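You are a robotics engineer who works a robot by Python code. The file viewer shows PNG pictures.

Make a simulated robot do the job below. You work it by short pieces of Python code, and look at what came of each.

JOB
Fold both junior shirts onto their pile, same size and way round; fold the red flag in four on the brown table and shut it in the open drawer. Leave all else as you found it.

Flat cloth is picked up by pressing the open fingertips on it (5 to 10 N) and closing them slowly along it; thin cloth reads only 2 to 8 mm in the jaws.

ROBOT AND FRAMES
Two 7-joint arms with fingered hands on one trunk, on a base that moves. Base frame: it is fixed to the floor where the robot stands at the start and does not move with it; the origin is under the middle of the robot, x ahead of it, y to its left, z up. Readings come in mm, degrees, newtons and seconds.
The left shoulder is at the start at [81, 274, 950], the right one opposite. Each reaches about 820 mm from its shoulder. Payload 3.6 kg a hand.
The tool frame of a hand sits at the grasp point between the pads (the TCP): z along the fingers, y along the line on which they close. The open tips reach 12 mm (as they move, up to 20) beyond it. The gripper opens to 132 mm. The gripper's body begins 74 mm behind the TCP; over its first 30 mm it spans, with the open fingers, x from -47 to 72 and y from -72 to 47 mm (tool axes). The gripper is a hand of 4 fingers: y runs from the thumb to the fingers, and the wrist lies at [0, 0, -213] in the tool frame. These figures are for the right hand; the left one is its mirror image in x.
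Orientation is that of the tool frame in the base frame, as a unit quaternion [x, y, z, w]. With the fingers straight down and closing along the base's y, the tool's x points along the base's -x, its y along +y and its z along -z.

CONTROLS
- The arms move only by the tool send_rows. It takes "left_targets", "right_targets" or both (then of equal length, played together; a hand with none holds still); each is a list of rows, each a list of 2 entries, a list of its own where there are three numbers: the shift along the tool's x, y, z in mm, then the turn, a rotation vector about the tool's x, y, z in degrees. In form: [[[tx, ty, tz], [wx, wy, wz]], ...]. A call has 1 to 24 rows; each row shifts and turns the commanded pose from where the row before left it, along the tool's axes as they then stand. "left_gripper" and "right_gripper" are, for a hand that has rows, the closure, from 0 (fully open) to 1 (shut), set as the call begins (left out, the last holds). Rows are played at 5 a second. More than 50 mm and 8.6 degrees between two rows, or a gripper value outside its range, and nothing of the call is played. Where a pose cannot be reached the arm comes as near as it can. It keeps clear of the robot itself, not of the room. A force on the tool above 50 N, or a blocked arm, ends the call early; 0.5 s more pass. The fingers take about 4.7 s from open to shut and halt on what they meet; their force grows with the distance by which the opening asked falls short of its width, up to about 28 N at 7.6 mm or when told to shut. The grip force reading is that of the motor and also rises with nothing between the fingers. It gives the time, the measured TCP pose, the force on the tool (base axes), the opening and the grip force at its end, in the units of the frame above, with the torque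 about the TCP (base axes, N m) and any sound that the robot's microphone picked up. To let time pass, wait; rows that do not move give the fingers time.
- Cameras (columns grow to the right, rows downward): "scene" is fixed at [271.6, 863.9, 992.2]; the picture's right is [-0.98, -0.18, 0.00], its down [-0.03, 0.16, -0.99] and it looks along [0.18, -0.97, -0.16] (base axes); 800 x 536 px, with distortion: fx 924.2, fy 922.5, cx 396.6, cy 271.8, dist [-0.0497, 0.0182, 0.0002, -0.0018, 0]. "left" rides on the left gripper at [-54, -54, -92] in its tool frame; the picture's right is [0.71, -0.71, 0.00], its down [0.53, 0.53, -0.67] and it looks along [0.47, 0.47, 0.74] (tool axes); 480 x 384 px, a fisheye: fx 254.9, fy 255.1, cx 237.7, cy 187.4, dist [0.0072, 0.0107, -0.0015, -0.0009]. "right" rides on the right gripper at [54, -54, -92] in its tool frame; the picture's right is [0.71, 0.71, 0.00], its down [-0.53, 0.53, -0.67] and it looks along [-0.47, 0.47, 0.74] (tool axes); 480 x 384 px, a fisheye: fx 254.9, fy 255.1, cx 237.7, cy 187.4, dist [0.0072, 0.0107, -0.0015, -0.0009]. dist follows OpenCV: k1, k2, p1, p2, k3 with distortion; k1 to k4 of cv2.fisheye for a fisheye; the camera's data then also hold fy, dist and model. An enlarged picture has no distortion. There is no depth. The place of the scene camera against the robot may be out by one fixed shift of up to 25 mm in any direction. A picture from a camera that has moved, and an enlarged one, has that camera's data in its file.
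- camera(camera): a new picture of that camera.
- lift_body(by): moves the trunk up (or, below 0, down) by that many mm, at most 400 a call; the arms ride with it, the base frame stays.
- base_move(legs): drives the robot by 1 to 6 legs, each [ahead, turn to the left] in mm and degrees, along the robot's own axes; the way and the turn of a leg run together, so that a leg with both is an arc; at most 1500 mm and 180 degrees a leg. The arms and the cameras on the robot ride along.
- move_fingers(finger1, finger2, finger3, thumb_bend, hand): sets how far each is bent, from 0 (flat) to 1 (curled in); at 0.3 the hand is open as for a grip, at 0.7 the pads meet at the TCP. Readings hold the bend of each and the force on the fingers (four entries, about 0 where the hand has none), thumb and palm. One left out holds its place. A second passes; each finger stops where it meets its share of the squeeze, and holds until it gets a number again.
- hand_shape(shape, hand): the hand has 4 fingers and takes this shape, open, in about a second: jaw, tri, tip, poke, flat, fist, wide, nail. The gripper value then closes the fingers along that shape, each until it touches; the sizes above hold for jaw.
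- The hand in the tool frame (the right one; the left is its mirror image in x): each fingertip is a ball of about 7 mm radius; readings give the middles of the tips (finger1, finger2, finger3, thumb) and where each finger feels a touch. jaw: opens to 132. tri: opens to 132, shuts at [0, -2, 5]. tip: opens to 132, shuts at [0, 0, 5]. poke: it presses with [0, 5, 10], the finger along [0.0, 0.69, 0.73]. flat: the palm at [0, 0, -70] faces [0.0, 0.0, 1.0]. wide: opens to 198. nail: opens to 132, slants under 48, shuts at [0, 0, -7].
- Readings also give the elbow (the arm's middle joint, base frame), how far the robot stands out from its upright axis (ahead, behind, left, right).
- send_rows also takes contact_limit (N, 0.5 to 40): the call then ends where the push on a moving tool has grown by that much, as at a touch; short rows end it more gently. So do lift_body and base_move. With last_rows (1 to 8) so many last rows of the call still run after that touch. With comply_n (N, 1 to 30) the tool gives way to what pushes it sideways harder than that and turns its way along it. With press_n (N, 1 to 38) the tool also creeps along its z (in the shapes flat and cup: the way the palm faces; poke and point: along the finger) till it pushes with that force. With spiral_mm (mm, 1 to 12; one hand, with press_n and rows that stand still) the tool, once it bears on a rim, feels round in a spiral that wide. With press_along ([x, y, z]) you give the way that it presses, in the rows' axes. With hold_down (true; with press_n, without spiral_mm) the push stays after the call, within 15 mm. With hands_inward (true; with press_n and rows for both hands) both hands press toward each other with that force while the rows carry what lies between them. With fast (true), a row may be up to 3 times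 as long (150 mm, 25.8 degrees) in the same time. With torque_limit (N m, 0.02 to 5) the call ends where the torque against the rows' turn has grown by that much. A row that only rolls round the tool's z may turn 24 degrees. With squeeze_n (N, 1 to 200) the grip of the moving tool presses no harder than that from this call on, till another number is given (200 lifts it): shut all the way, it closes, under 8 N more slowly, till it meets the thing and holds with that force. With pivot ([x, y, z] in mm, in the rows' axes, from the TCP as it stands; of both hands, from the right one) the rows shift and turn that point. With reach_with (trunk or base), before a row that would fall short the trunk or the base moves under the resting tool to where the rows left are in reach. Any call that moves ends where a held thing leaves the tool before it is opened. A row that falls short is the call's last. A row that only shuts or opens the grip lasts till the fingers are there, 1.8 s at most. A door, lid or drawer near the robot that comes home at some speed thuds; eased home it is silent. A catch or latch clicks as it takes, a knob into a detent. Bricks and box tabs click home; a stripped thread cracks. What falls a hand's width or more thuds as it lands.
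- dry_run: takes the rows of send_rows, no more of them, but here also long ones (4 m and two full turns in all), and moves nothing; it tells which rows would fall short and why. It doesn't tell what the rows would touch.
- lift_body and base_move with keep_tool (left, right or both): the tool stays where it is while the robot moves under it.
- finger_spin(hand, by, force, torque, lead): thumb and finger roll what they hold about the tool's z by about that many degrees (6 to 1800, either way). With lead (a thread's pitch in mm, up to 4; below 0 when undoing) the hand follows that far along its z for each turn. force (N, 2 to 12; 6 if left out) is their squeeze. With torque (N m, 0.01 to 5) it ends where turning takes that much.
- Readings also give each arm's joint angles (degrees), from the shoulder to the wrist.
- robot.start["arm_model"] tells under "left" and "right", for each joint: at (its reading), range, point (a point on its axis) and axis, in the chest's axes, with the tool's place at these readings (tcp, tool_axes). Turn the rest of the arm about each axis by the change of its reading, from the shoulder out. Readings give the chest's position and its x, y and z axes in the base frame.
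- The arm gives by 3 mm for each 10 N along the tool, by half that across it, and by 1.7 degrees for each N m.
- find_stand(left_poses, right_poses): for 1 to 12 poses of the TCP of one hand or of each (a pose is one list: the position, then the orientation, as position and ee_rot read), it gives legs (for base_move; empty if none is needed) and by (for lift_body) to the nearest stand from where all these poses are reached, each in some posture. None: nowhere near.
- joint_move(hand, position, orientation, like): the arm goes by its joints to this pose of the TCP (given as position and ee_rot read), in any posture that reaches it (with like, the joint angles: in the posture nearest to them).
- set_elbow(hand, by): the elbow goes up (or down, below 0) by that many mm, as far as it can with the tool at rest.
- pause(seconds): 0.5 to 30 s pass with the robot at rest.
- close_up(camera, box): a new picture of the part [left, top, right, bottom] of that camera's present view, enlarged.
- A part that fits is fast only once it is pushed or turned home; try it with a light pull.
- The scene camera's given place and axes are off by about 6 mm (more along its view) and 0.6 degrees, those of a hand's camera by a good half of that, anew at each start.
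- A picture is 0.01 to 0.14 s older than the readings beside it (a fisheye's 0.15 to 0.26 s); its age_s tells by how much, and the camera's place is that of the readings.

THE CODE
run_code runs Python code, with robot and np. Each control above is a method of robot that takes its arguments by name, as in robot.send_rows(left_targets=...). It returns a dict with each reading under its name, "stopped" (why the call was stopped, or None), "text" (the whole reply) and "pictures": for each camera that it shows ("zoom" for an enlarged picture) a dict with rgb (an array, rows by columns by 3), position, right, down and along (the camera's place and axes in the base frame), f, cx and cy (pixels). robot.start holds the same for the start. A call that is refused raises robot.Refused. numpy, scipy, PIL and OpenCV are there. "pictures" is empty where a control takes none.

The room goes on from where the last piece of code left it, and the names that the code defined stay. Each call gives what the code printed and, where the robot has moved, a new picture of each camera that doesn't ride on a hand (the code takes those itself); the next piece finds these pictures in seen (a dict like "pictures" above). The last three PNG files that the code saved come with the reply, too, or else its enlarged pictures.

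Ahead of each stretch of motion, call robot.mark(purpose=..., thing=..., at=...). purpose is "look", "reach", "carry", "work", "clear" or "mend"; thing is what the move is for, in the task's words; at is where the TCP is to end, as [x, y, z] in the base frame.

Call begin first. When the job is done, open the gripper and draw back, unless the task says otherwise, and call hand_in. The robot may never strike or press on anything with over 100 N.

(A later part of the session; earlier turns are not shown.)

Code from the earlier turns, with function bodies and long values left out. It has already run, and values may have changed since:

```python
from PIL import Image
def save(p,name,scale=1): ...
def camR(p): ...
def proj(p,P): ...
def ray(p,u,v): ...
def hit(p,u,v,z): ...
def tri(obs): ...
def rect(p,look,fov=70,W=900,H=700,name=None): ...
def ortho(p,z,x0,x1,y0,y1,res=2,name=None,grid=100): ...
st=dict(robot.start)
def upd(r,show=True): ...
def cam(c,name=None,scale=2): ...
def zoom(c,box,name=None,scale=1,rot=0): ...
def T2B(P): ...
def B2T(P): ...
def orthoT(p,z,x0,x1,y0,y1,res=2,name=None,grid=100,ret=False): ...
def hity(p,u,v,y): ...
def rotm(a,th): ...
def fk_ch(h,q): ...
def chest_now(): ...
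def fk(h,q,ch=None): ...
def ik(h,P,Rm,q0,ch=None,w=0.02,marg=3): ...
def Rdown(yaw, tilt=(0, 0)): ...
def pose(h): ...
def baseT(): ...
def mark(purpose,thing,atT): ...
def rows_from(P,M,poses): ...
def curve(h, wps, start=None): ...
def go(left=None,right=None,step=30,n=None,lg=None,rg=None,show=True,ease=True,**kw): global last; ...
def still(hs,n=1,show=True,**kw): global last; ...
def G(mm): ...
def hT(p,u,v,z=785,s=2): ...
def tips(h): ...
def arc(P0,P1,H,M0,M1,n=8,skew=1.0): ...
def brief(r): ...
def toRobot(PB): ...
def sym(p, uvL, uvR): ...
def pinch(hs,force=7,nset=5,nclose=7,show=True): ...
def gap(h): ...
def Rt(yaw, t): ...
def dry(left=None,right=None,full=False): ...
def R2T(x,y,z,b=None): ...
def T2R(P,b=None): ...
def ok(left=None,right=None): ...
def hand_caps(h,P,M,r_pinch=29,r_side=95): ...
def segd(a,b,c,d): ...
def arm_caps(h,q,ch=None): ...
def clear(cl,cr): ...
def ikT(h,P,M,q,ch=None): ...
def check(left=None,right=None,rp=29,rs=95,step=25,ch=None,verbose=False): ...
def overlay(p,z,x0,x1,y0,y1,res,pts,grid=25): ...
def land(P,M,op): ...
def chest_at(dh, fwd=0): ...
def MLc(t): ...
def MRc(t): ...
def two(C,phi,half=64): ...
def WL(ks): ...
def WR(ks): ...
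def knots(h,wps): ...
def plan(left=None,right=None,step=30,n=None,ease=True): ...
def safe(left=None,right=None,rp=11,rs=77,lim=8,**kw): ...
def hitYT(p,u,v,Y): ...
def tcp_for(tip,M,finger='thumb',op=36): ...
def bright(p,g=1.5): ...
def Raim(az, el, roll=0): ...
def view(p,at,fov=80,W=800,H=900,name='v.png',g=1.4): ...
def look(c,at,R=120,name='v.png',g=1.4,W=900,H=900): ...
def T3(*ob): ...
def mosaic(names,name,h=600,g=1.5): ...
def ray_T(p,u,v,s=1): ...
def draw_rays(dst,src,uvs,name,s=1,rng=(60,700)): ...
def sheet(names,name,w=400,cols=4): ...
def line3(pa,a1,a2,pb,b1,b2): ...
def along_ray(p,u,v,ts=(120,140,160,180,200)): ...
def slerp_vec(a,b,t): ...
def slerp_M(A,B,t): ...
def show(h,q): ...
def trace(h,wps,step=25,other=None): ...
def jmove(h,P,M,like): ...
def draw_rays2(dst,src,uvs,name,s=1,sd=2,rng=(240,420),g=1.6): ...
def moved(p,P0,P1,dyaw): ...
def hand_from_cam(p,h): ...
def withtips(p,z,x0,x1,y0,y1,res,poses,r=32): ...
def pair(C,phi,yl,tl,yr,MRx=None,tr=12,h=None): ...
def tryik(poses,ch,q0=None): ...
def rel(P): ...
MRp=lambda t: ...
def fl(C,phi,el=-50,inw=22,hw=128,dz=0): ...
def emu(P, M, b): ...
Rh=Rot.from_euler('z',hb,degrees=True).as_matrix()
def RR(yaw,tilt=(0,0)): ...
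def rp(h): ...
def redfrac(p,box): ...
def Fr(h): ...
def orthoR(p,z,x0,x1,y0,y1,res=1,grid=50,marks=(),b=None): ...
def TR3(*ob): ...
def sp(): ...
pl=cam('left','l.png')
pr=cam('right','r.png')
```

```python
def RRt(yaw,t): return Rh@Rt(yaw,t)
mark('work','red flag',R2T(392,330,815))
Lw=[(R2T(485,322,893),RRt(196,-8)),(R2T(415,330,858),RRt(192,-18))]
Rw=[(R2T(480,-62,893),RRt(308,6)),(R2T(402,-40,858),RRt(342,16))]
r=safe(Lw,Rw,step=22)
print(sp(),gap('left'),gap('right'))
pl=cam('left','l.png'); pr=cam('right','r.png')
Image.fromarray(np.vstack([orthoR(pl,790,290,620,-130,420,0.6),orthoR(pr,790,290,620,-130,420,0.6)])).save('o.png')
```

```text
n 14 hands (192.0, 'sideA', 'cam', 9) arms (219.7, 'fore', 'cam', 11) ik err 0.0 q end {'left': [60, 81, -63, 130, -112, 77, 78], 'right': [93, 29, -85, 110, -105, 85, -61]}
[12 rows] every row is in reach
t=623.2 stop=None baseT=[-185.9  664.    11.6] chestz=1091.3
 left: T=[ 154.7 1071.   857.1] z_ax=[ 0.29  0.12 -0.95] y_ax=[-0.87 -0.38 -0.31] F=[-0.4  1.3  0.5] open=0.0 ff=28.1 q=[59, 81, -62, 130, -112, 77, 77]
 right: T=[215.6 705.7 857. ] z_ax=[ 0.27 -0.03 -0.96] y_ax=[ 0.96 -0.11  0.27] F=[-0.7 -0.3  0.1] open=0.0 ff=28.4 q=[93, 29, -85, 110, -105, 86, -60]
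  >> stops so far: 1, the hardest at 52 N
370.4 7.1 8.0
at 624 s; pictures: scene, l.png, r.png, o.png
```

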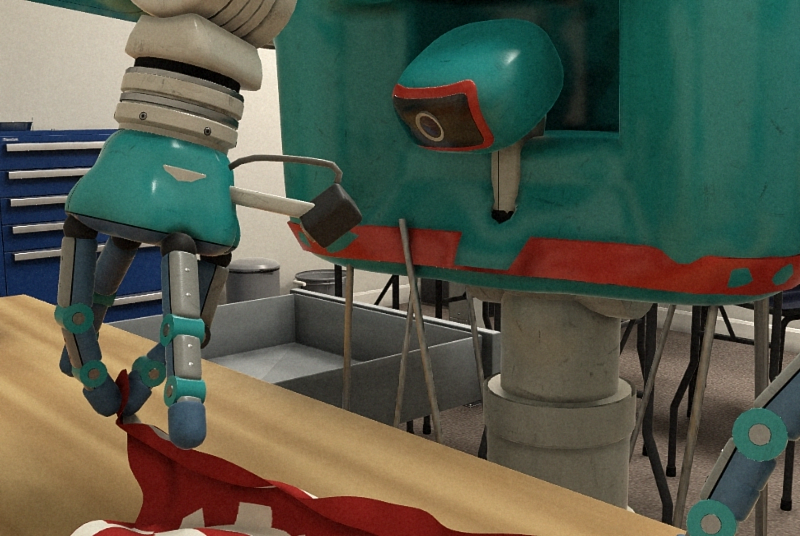

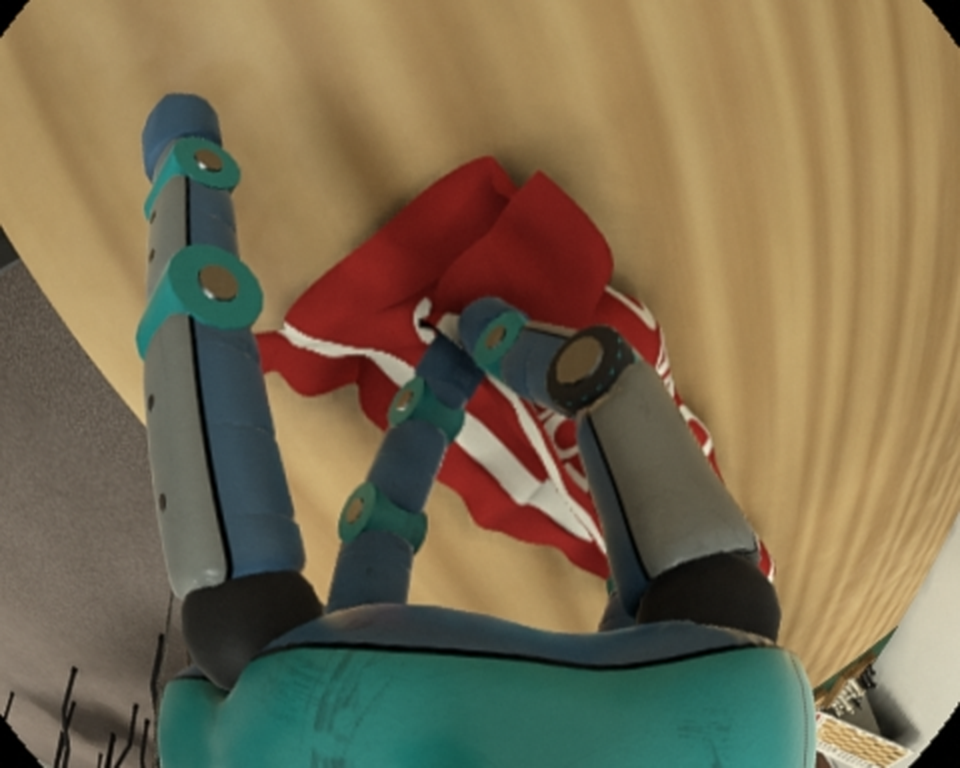

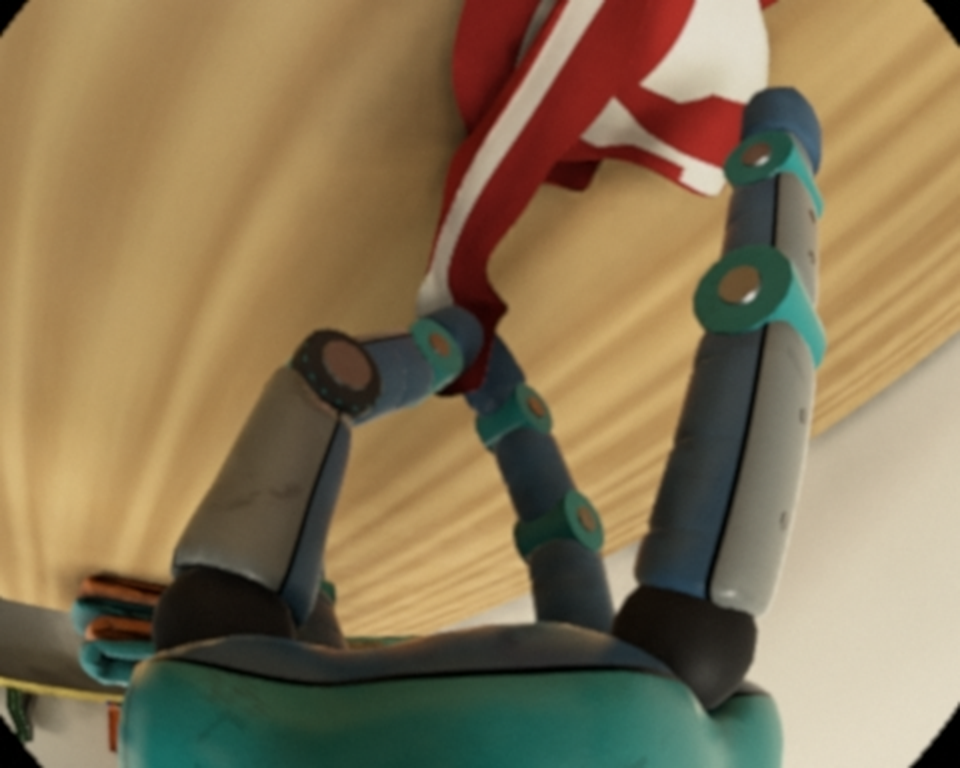

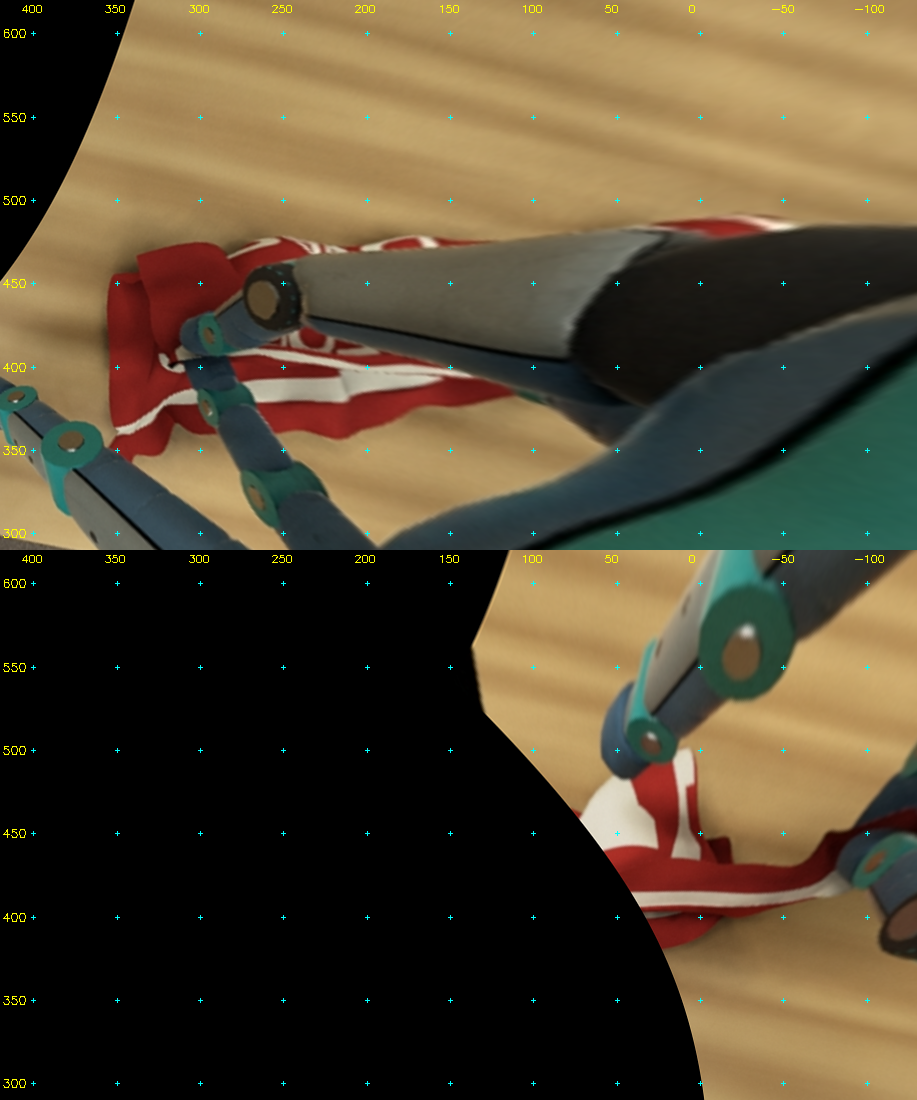

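```python
Lw=[(R2T(382,348,818),RRt(190,-22))]
Rw=[(R2T(382,-12,820),RRt(348,20))]
r=safe(Lw,Rw,step=14)
print(sp(),gap('left'),gap('right'))
pl=cam('left','l.png'); pr=cam('right','r.png')
Image.fromarray(np.vstack([orthoR(pl,795,290,560,-130,420,0.6),orthoR(pr,795,290,560,-130,420,0.6)])).save('o.png')
```

```text
n 2 hands (190.2, 'sideA', 'sideA', 1) arms (217.6, 'fore', 'cam', 1) ik err 0.0 q end {'left': [50, 86, -65, 137, -126, 70, 81], 'right': [92, 22, -90, 110, -113, 84, -58]}
[2 rows] every row is in reach
t=625.1 stop=None baseT=[-185.9  664.    11.6] chestz=1091.2
 left: T=[ 118.2 1081.7  818.3] z_ax=[ 0.35  0.14 -0.93] y_ax=[-0.86 -0.34 -0.38] F=[-0.7  2.   0.6] open=0.0 ff=28.0 q=[50, 86, -64, 137, -126, 70, 82]
 right: T=[190.8 728.9 819.8] z_ax=[ 0.35 -0.   -0.94] y_ax=[ 0.94 -0.01  0.35] F=[-0.6 -0.3  0.1] open=0.0 ff=28.5 q=[92, 22, -90, 110, -114, 84, -57]
  >> stops so far: 1, the hardest at 52 N
360.2 7.1 8.0
at 626 s; pictures: scene, l.png, r.png, o.png
```

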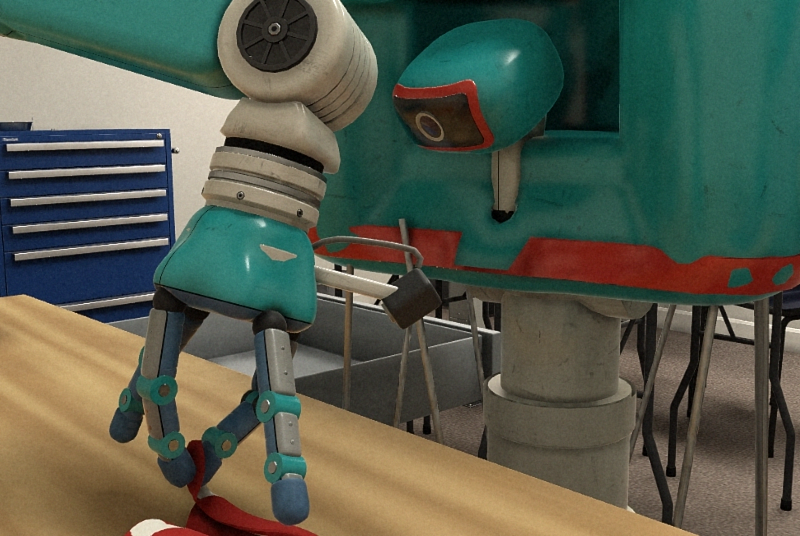

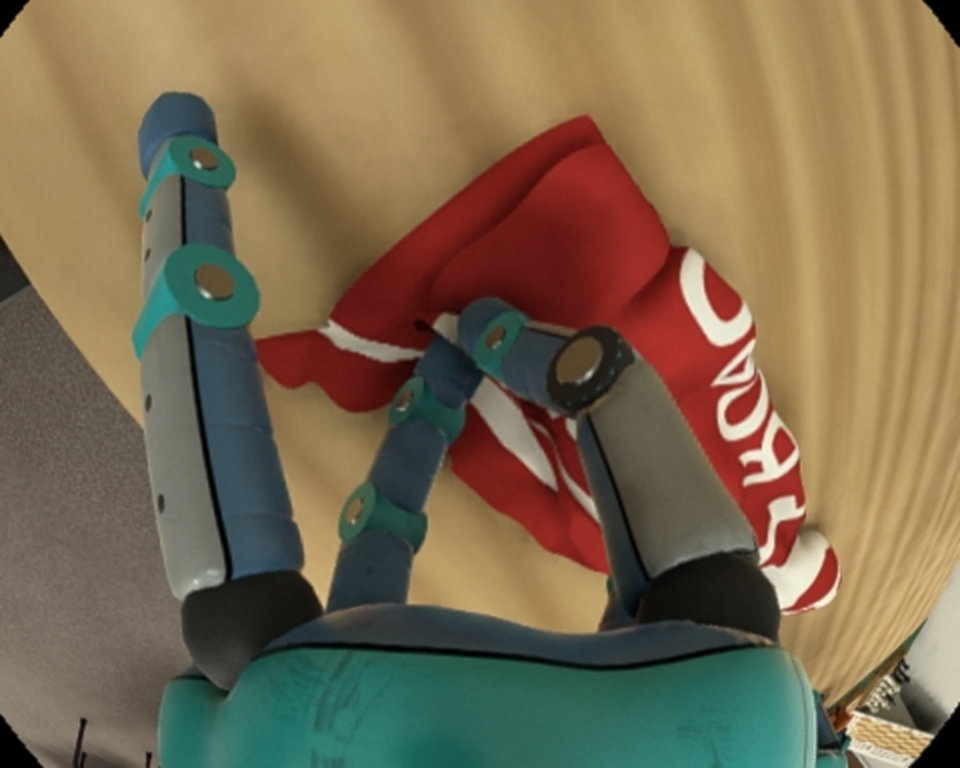

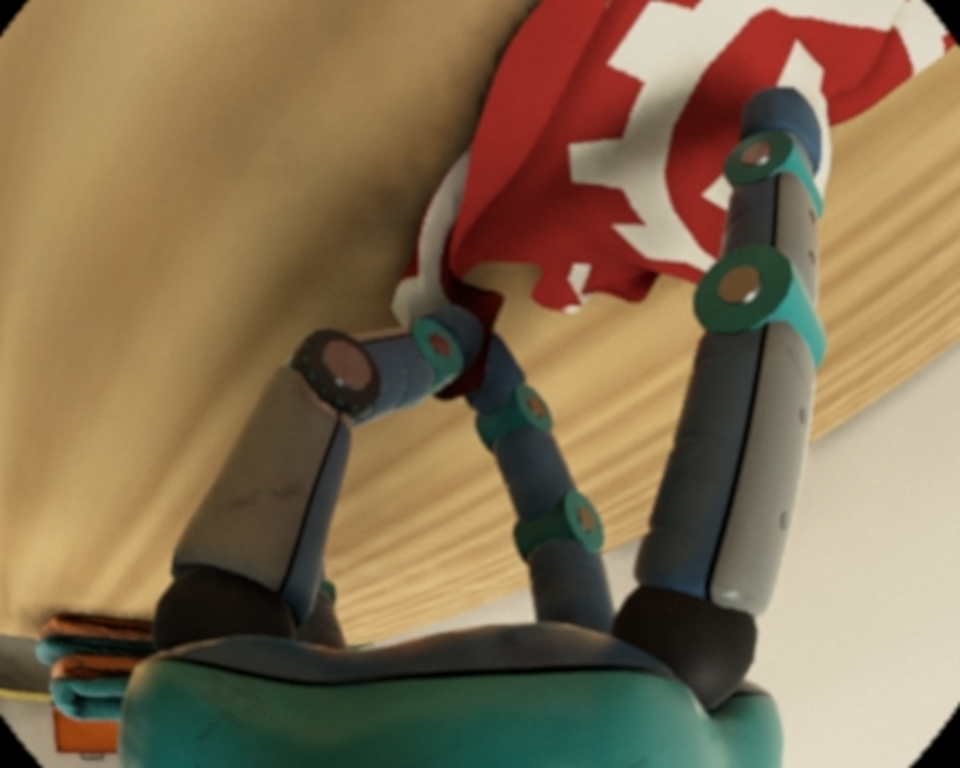

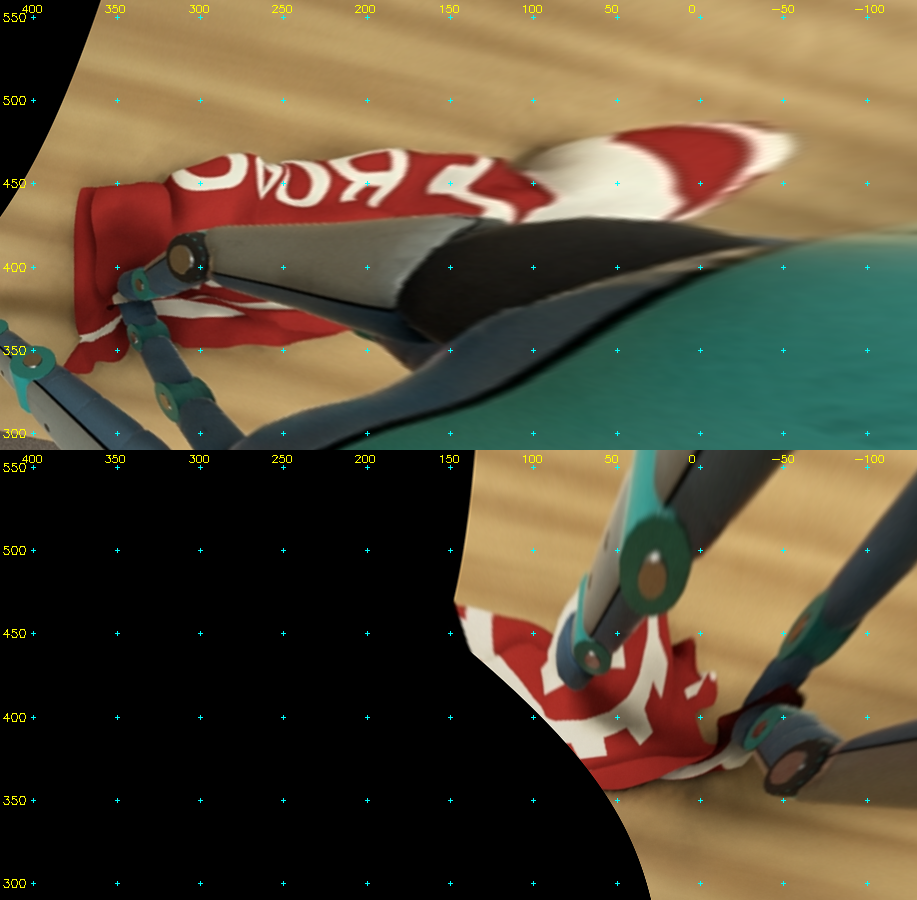

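```python
Lw=[(R2T(356,350,820),RRt(190,-14))]
Rw=[(R2T(396,-8,824),RRt(348,20))]
r=safe(Lw,Rw,n=3,ease=False)
print(sp(),gap('left'),gap('right'))
pl=cam('left','l.png'); pr=cam('right','r.png')
Image.fromarray(np.vstack([orthoR(pl,795,290,560,-130,420,0.6),orthoR(pr,795,290,560,-130,420,0.6)])).save('o.png')
```

```text
n 2 hands (183.5, 'sideA', 'cam', 1) arms (220.5, 'fore', 'cam', 0) ik err 0.0 q end {'left': [51, 88, -64, 137, -115, 71, 77], 'right': [92, 21, -89, 107, -112, 84, -61]}
[1 rows] every row is in reach
t=627.3 stop=None baseT=[-185.9  664.    11.6] chestz=1091.3
 left: T=[  92.9 1078.8  820.1] z_ax=[ 0.22  0.09 -0.97] y_ax=[-0.9  -0.35 -0.24] F=[-0.6  1.2  0.4] open=0.0 ff=28.2 q=[51, 88, -64, 137, -115, 71, 77]
 right: T=[204.4 736.2 824.3] z_ax=[ 0.34 -0.01 -0.94] y_ax=[ 0.94 -0.01  0.34] F=[-0.8 -0.2  0.1] open=0.0 ff=28.2 q=[93, 21, -89, 107, -112, 84, -61]
  >> stops so far: 1, the hardest at 52 N
360.4 7.1 8.0
at 627 s; pictures: scene, l.png, r.png, o.png
```

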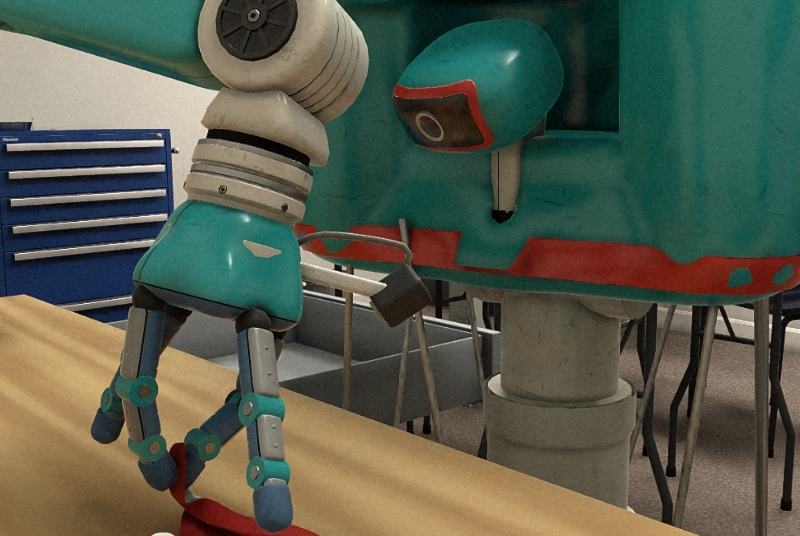

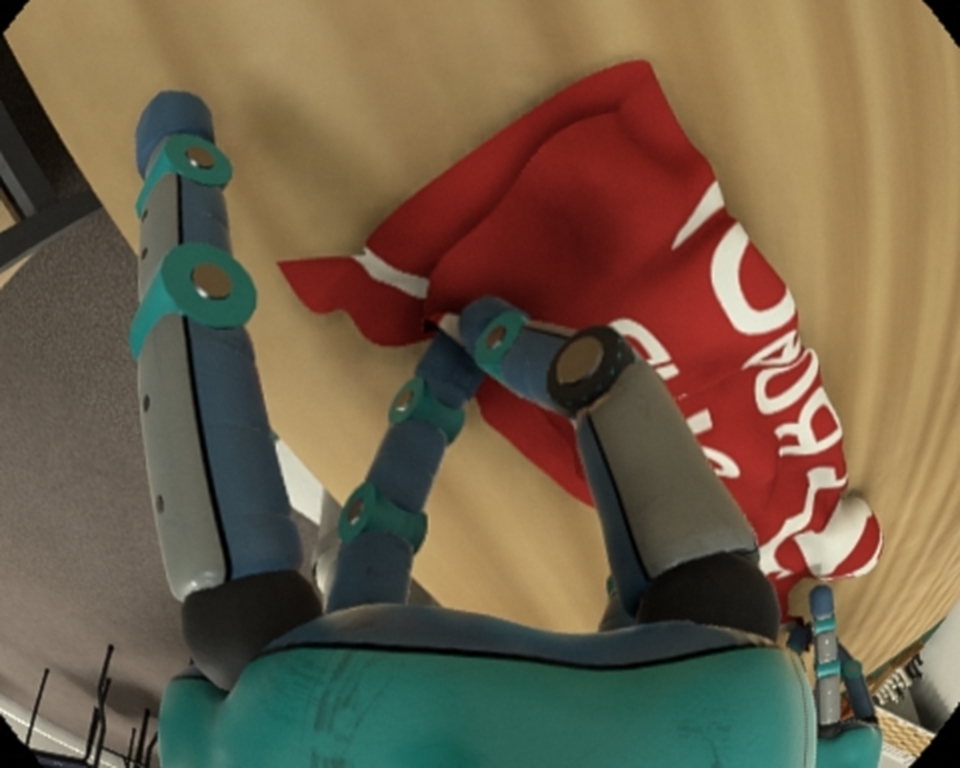

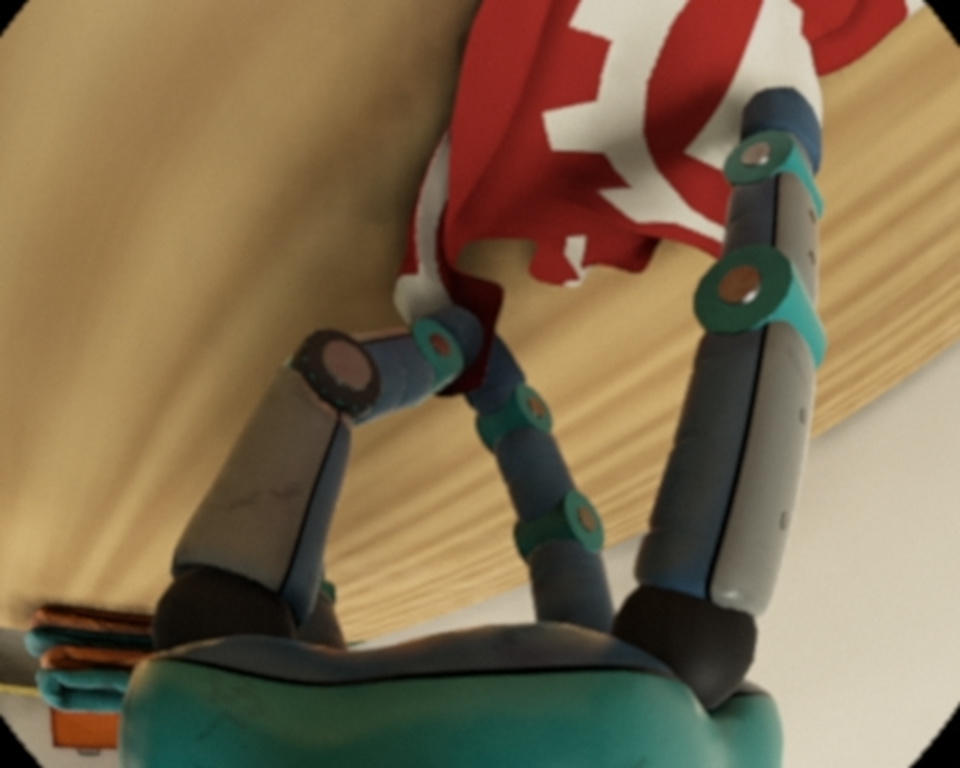

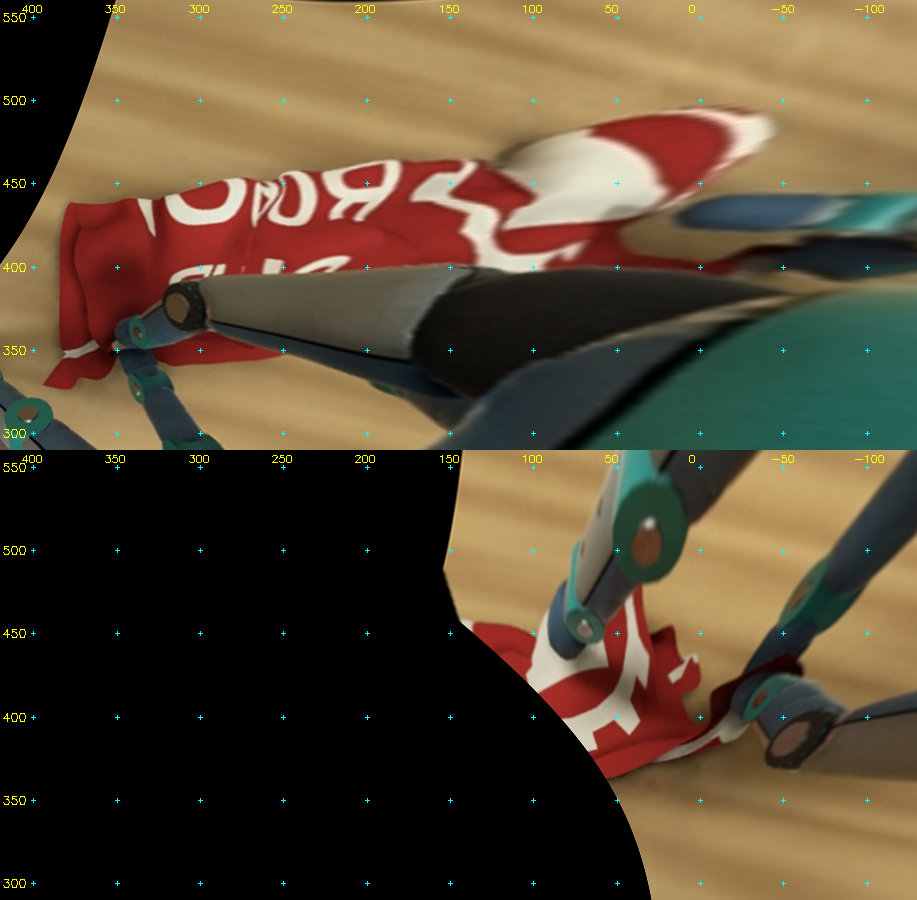

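```python
mark('clear','red flag',R2T(430,190,980))
go([(R2T(348,354,828),RRt(190,-12))],[(R2T(386,-12,832),RRt(348,18))],n=4,lg=G(56),rg=G(56),show=False)
Lw=[(R2T(345,365,875),RRt(188,-8)),(R2T(410,370,985),RR(170,(14,-12)))]
Rw=[(R2T(380,-25,880),RRt(335,10)),(R2T(440,-20,985),RR(262,(10,14)))]
r=safe(Lw,Rw,rp=35,rs=98,step=28)
pl=cam('left','l.png'); pr=cam('right','r.png')
Image.fromarray(np.vstack([orthoR(pl,798,280,560,-80,440,0.55),orthoR(pr,798,280,560,-80,440,0.55)])).save('o.png')
```

```text
n 16 hands (167.7, 'sideA', 'sideA', 0) arms (235.1, 'fore', 'cam', 0) ik err 0.0 q end {'left': [64, 99, -51, 120, -74, 72, 29], 'right': [94, 39, -66, 104, -90, 81, 3]}
[13 rows] every row is in reach
t=632.7 stop=None baseT=[-185.9  664.    11.6] chestz=1091.1
 left: T=[ 141.  1109.3  984.8] z_ax=[ 0.27 -0.16 -0.95] y_ax=[-0.96 -0.06 -0.27] F=[-0.6  1.7 -0.3] open=56.5 ff=0.0 q=[66, 100, -53, 120, -73, 72, 29]
 right: T=[249.4 732.7 984.8] z_ax=[ 0.12  0.28 -0.95] y_ax=[ 0.08 -0.96 -0.27] F=[-0.9 -0.1  0.1] open=58.0 ff=0.1 q=[94, 39, -66, 104, -90, 82, 4]
  >> stops so far: 1, the hardest at 52 N
at 633 s; pictures: scene, l.png, r.png, o.png
```

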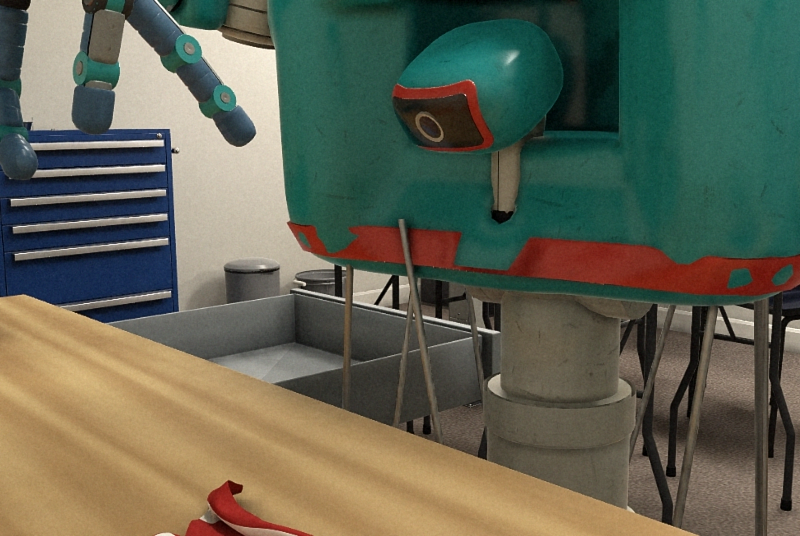

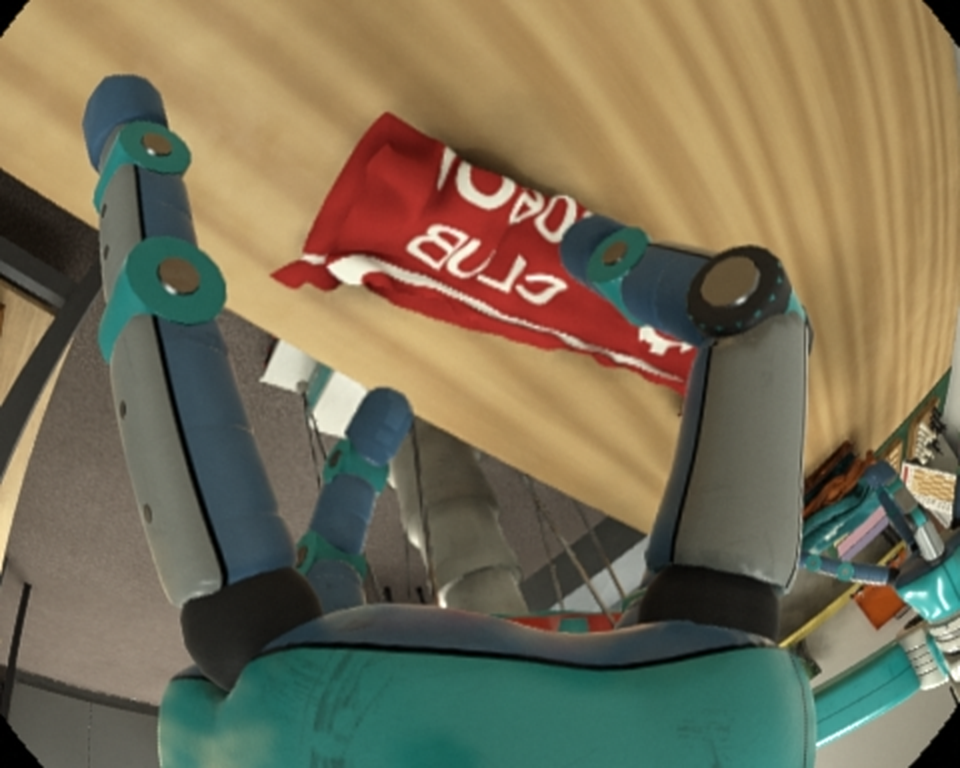

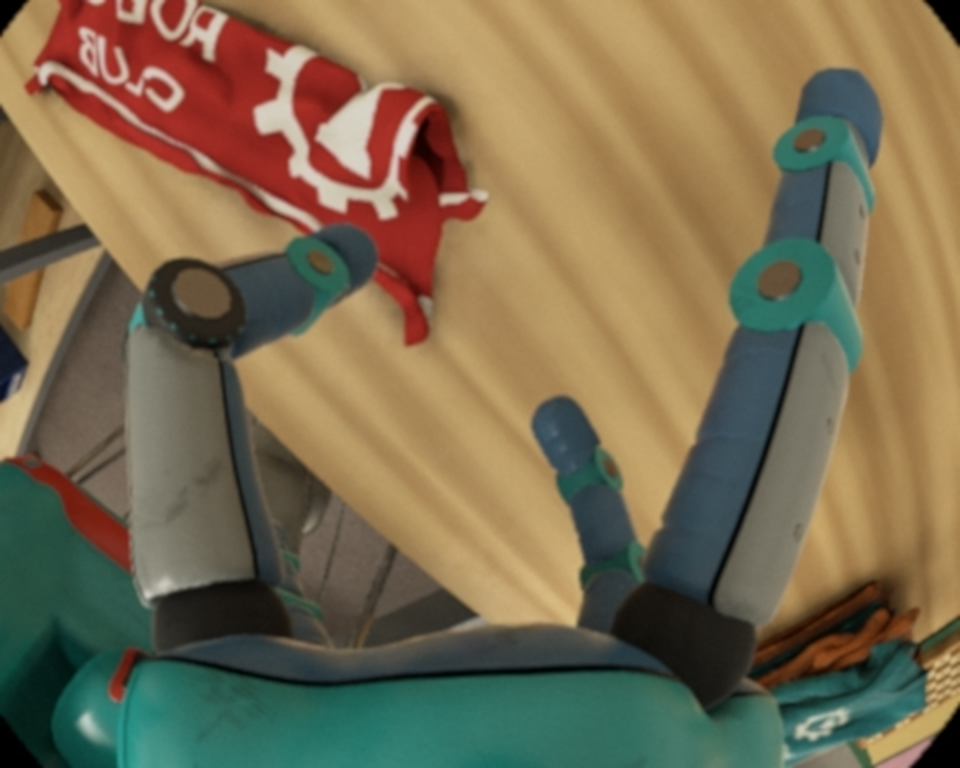

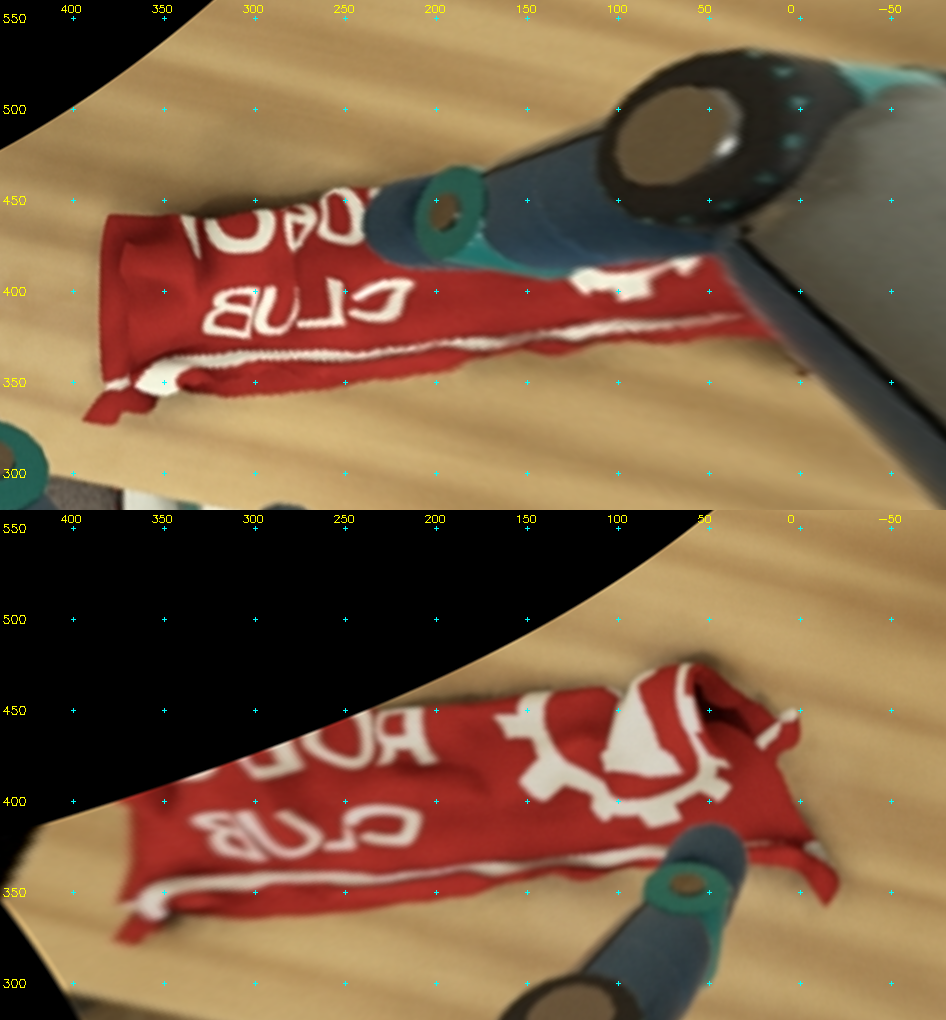

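```python
k1=look('right',R2T(410,40,800),120,'a.png',1.5); k2=look('left',R2T(390,320,800),120,'b.png',1.5); k1L=pl;k1R=pr
```

```text
at 633 s; pictures: a.png, b.png
```

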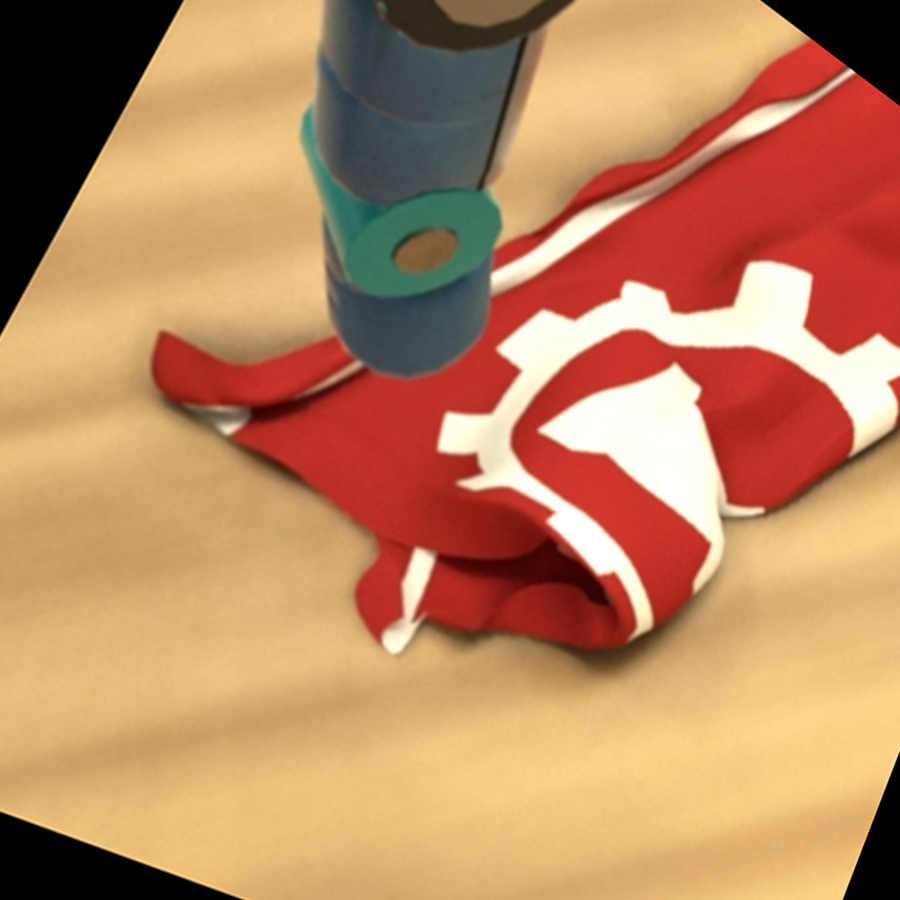

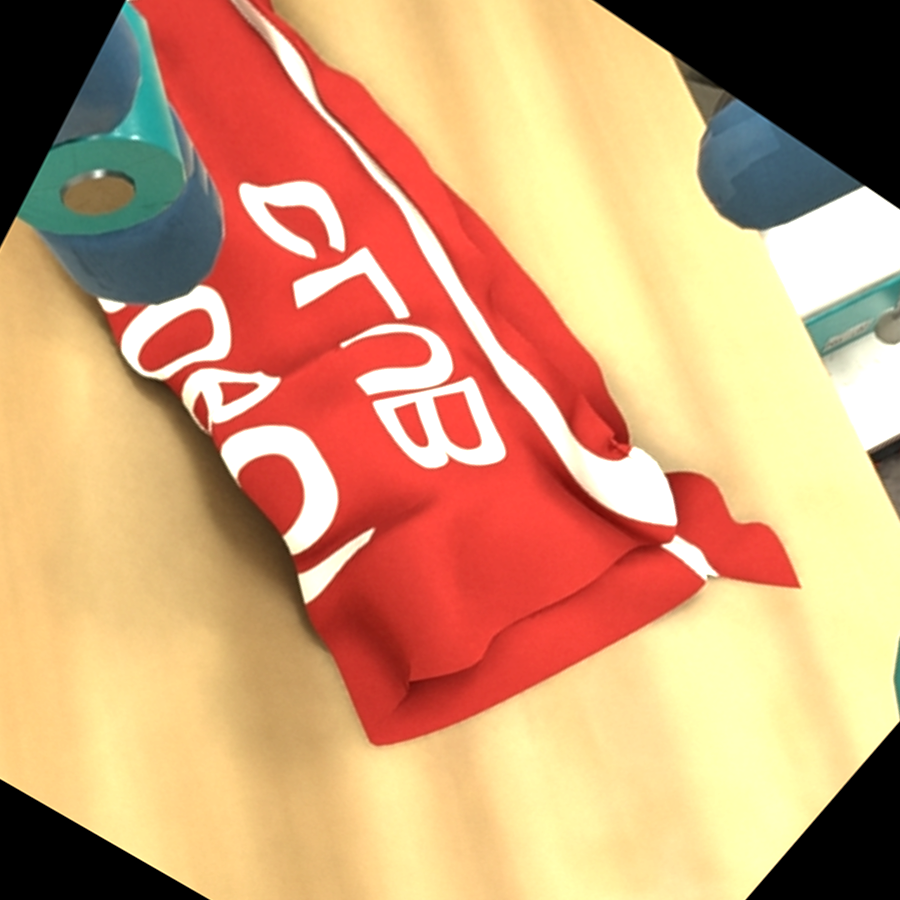

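```python
mark('reach','red flag',R2T(441,-4,795))
Lw=[(R2T(400,332,835),RR(184))]
Rw=[(R2T(441,-8,860),RR(268))]
r=safe(Lw,Rw,rp=35,rs=98,step=28,lg=G(46),rg=G(32))
pl=cam('left'); pr=cam('right'); k3=look('right',R2T(430,10,795),70,'a.png',1.5)
Image.fromarray(np.hstack([orthoR(pl,800,310,490,250,430,0.3,20,[(R2T(400,332,797),RR(184),30)]),orthoR(pr,792,340,520,-80,100,0.3,20,[(R2T(441,-4,797),RR(268),23)])])).save('o.png')
```

```text
n 6 hands (177.5, 'sideA', 'thumb', 5) arms (239.0, 'fore', 'cam', 5) ik err 0.0 q end {'left': [63, 77, -66, 118, -94, 80, 58], 'right': [89, 24, -77, 87, -91, 85, -8]}
[4 rows] every row is in reach
t=634.4 stop=None baseT=[-185.9  664.    11.6] chestz=1091.2
 left: T=[ 138.9 1069.4  835. ] z_ax=[ 0.  0. -1.] y_ax=[-0.96 -0.27 -0.  ] F=[-0.3  0.1  0.1] open=46.4 ff=0.1 q=[63, 78, -67, 118, -94, 80, 58]
 right: T=[247.3 743.8 859.8] z_ax=[ 0. -0. -1.] y_ax=[ 0.17 -0.99  0.  ] F=[-0.9 -0.1  0.3] open=31.9 ff=0.1 q=[89, 24, -77, 87, -91, 86, -8]
  >> stops so far: 1, the hardest at 52 N
at 634 s; pictures: scene, a.png, o.png
```

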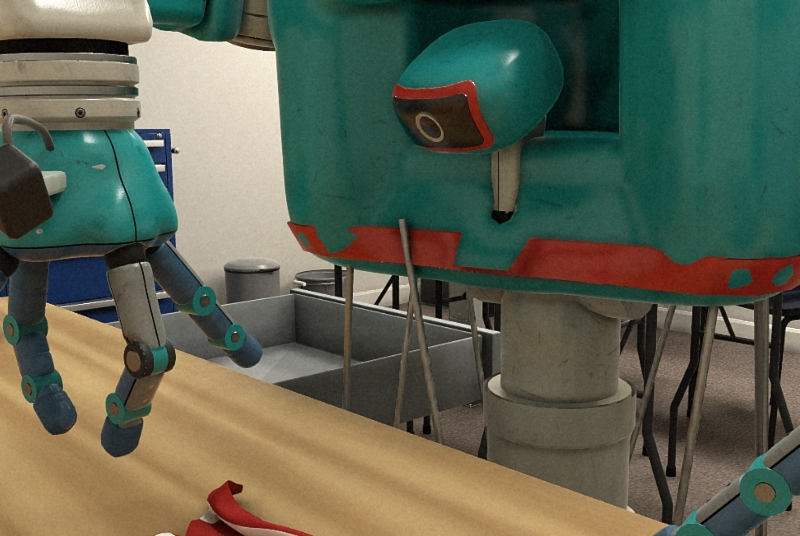

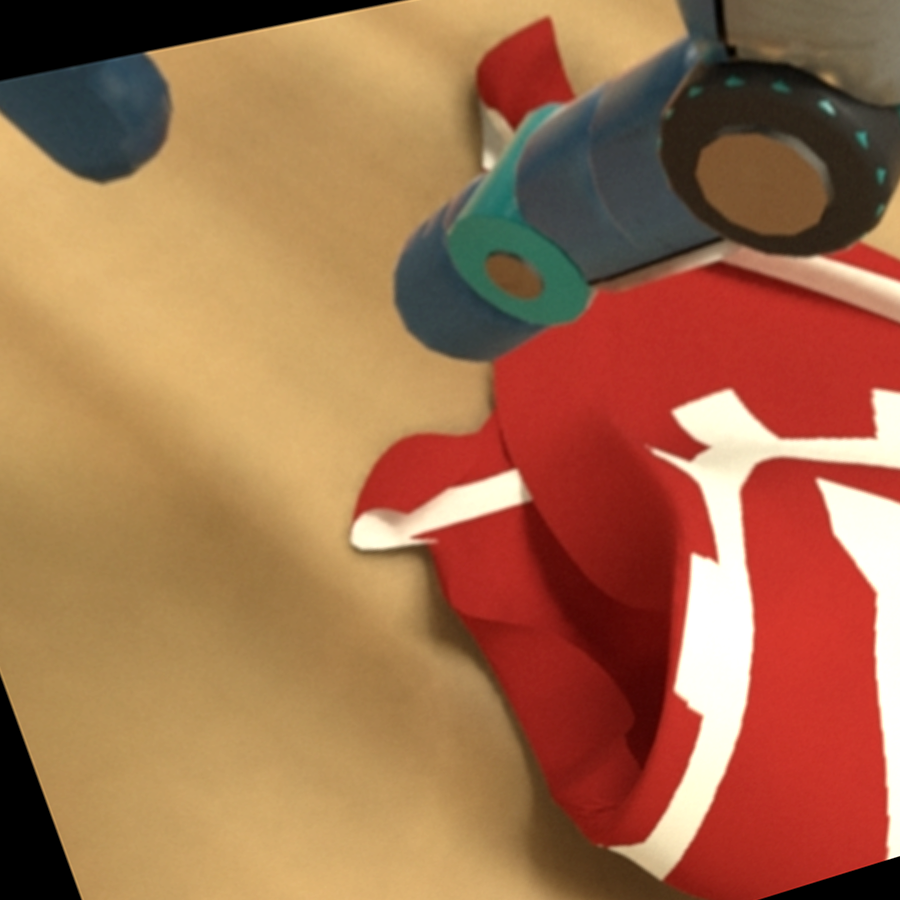

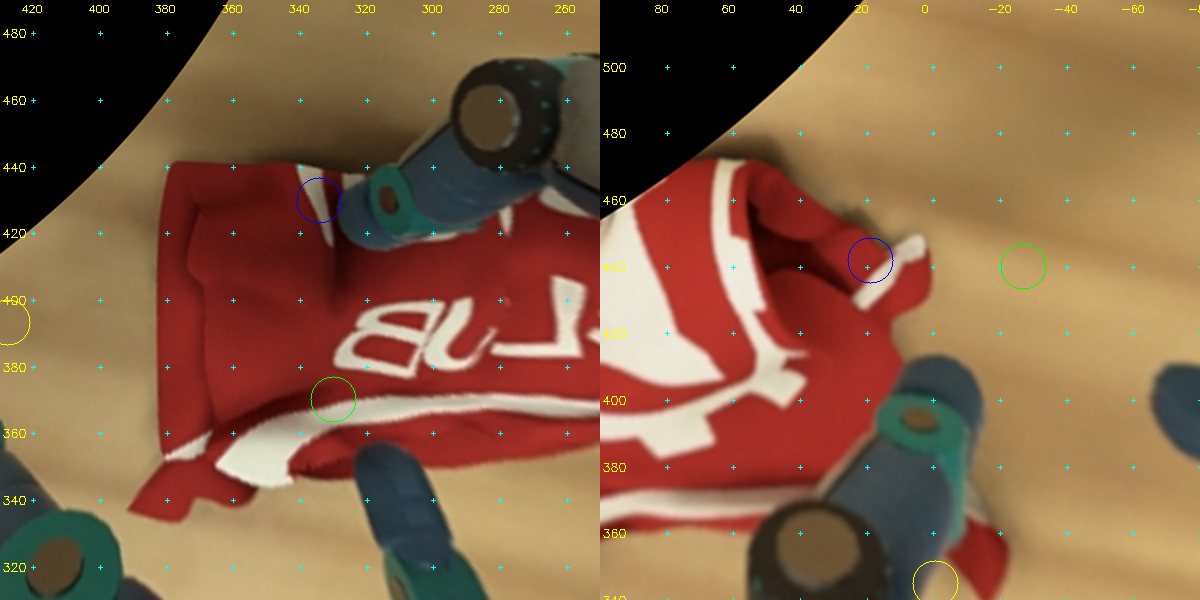

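```python
MC=RR(312); PC=R2T(449,-4,799)
go([(R2T(405,332,818),RR(184)),(R2T(406,332,800),RR(184))],[(PC+[0,0,25],MC),(PC,MC)],step=16,show=False,lg=G(36))
still(['left','right'],4,press_n=7,show=False); print(rp('left'),rp('right'),st['left_finger forces'],st['right_finger forces'],Fr('left'),Fr('right'))
pr=cam('right','r.png'); pl=cam('left','l.png')
```

```text
[406.3 333.1 794. ] [449.5  -3.6 795.4] [0.1, 0.0, 0.1, 0.0, 0.1, 0.0] [0.1, 2.6, 0.0, 0.1, 0.0, 0.0] [-1.3  0.7  8.2] [-0.  -0.2  7.5]
at 639 s; pictures: scene, r.png, l.png
```

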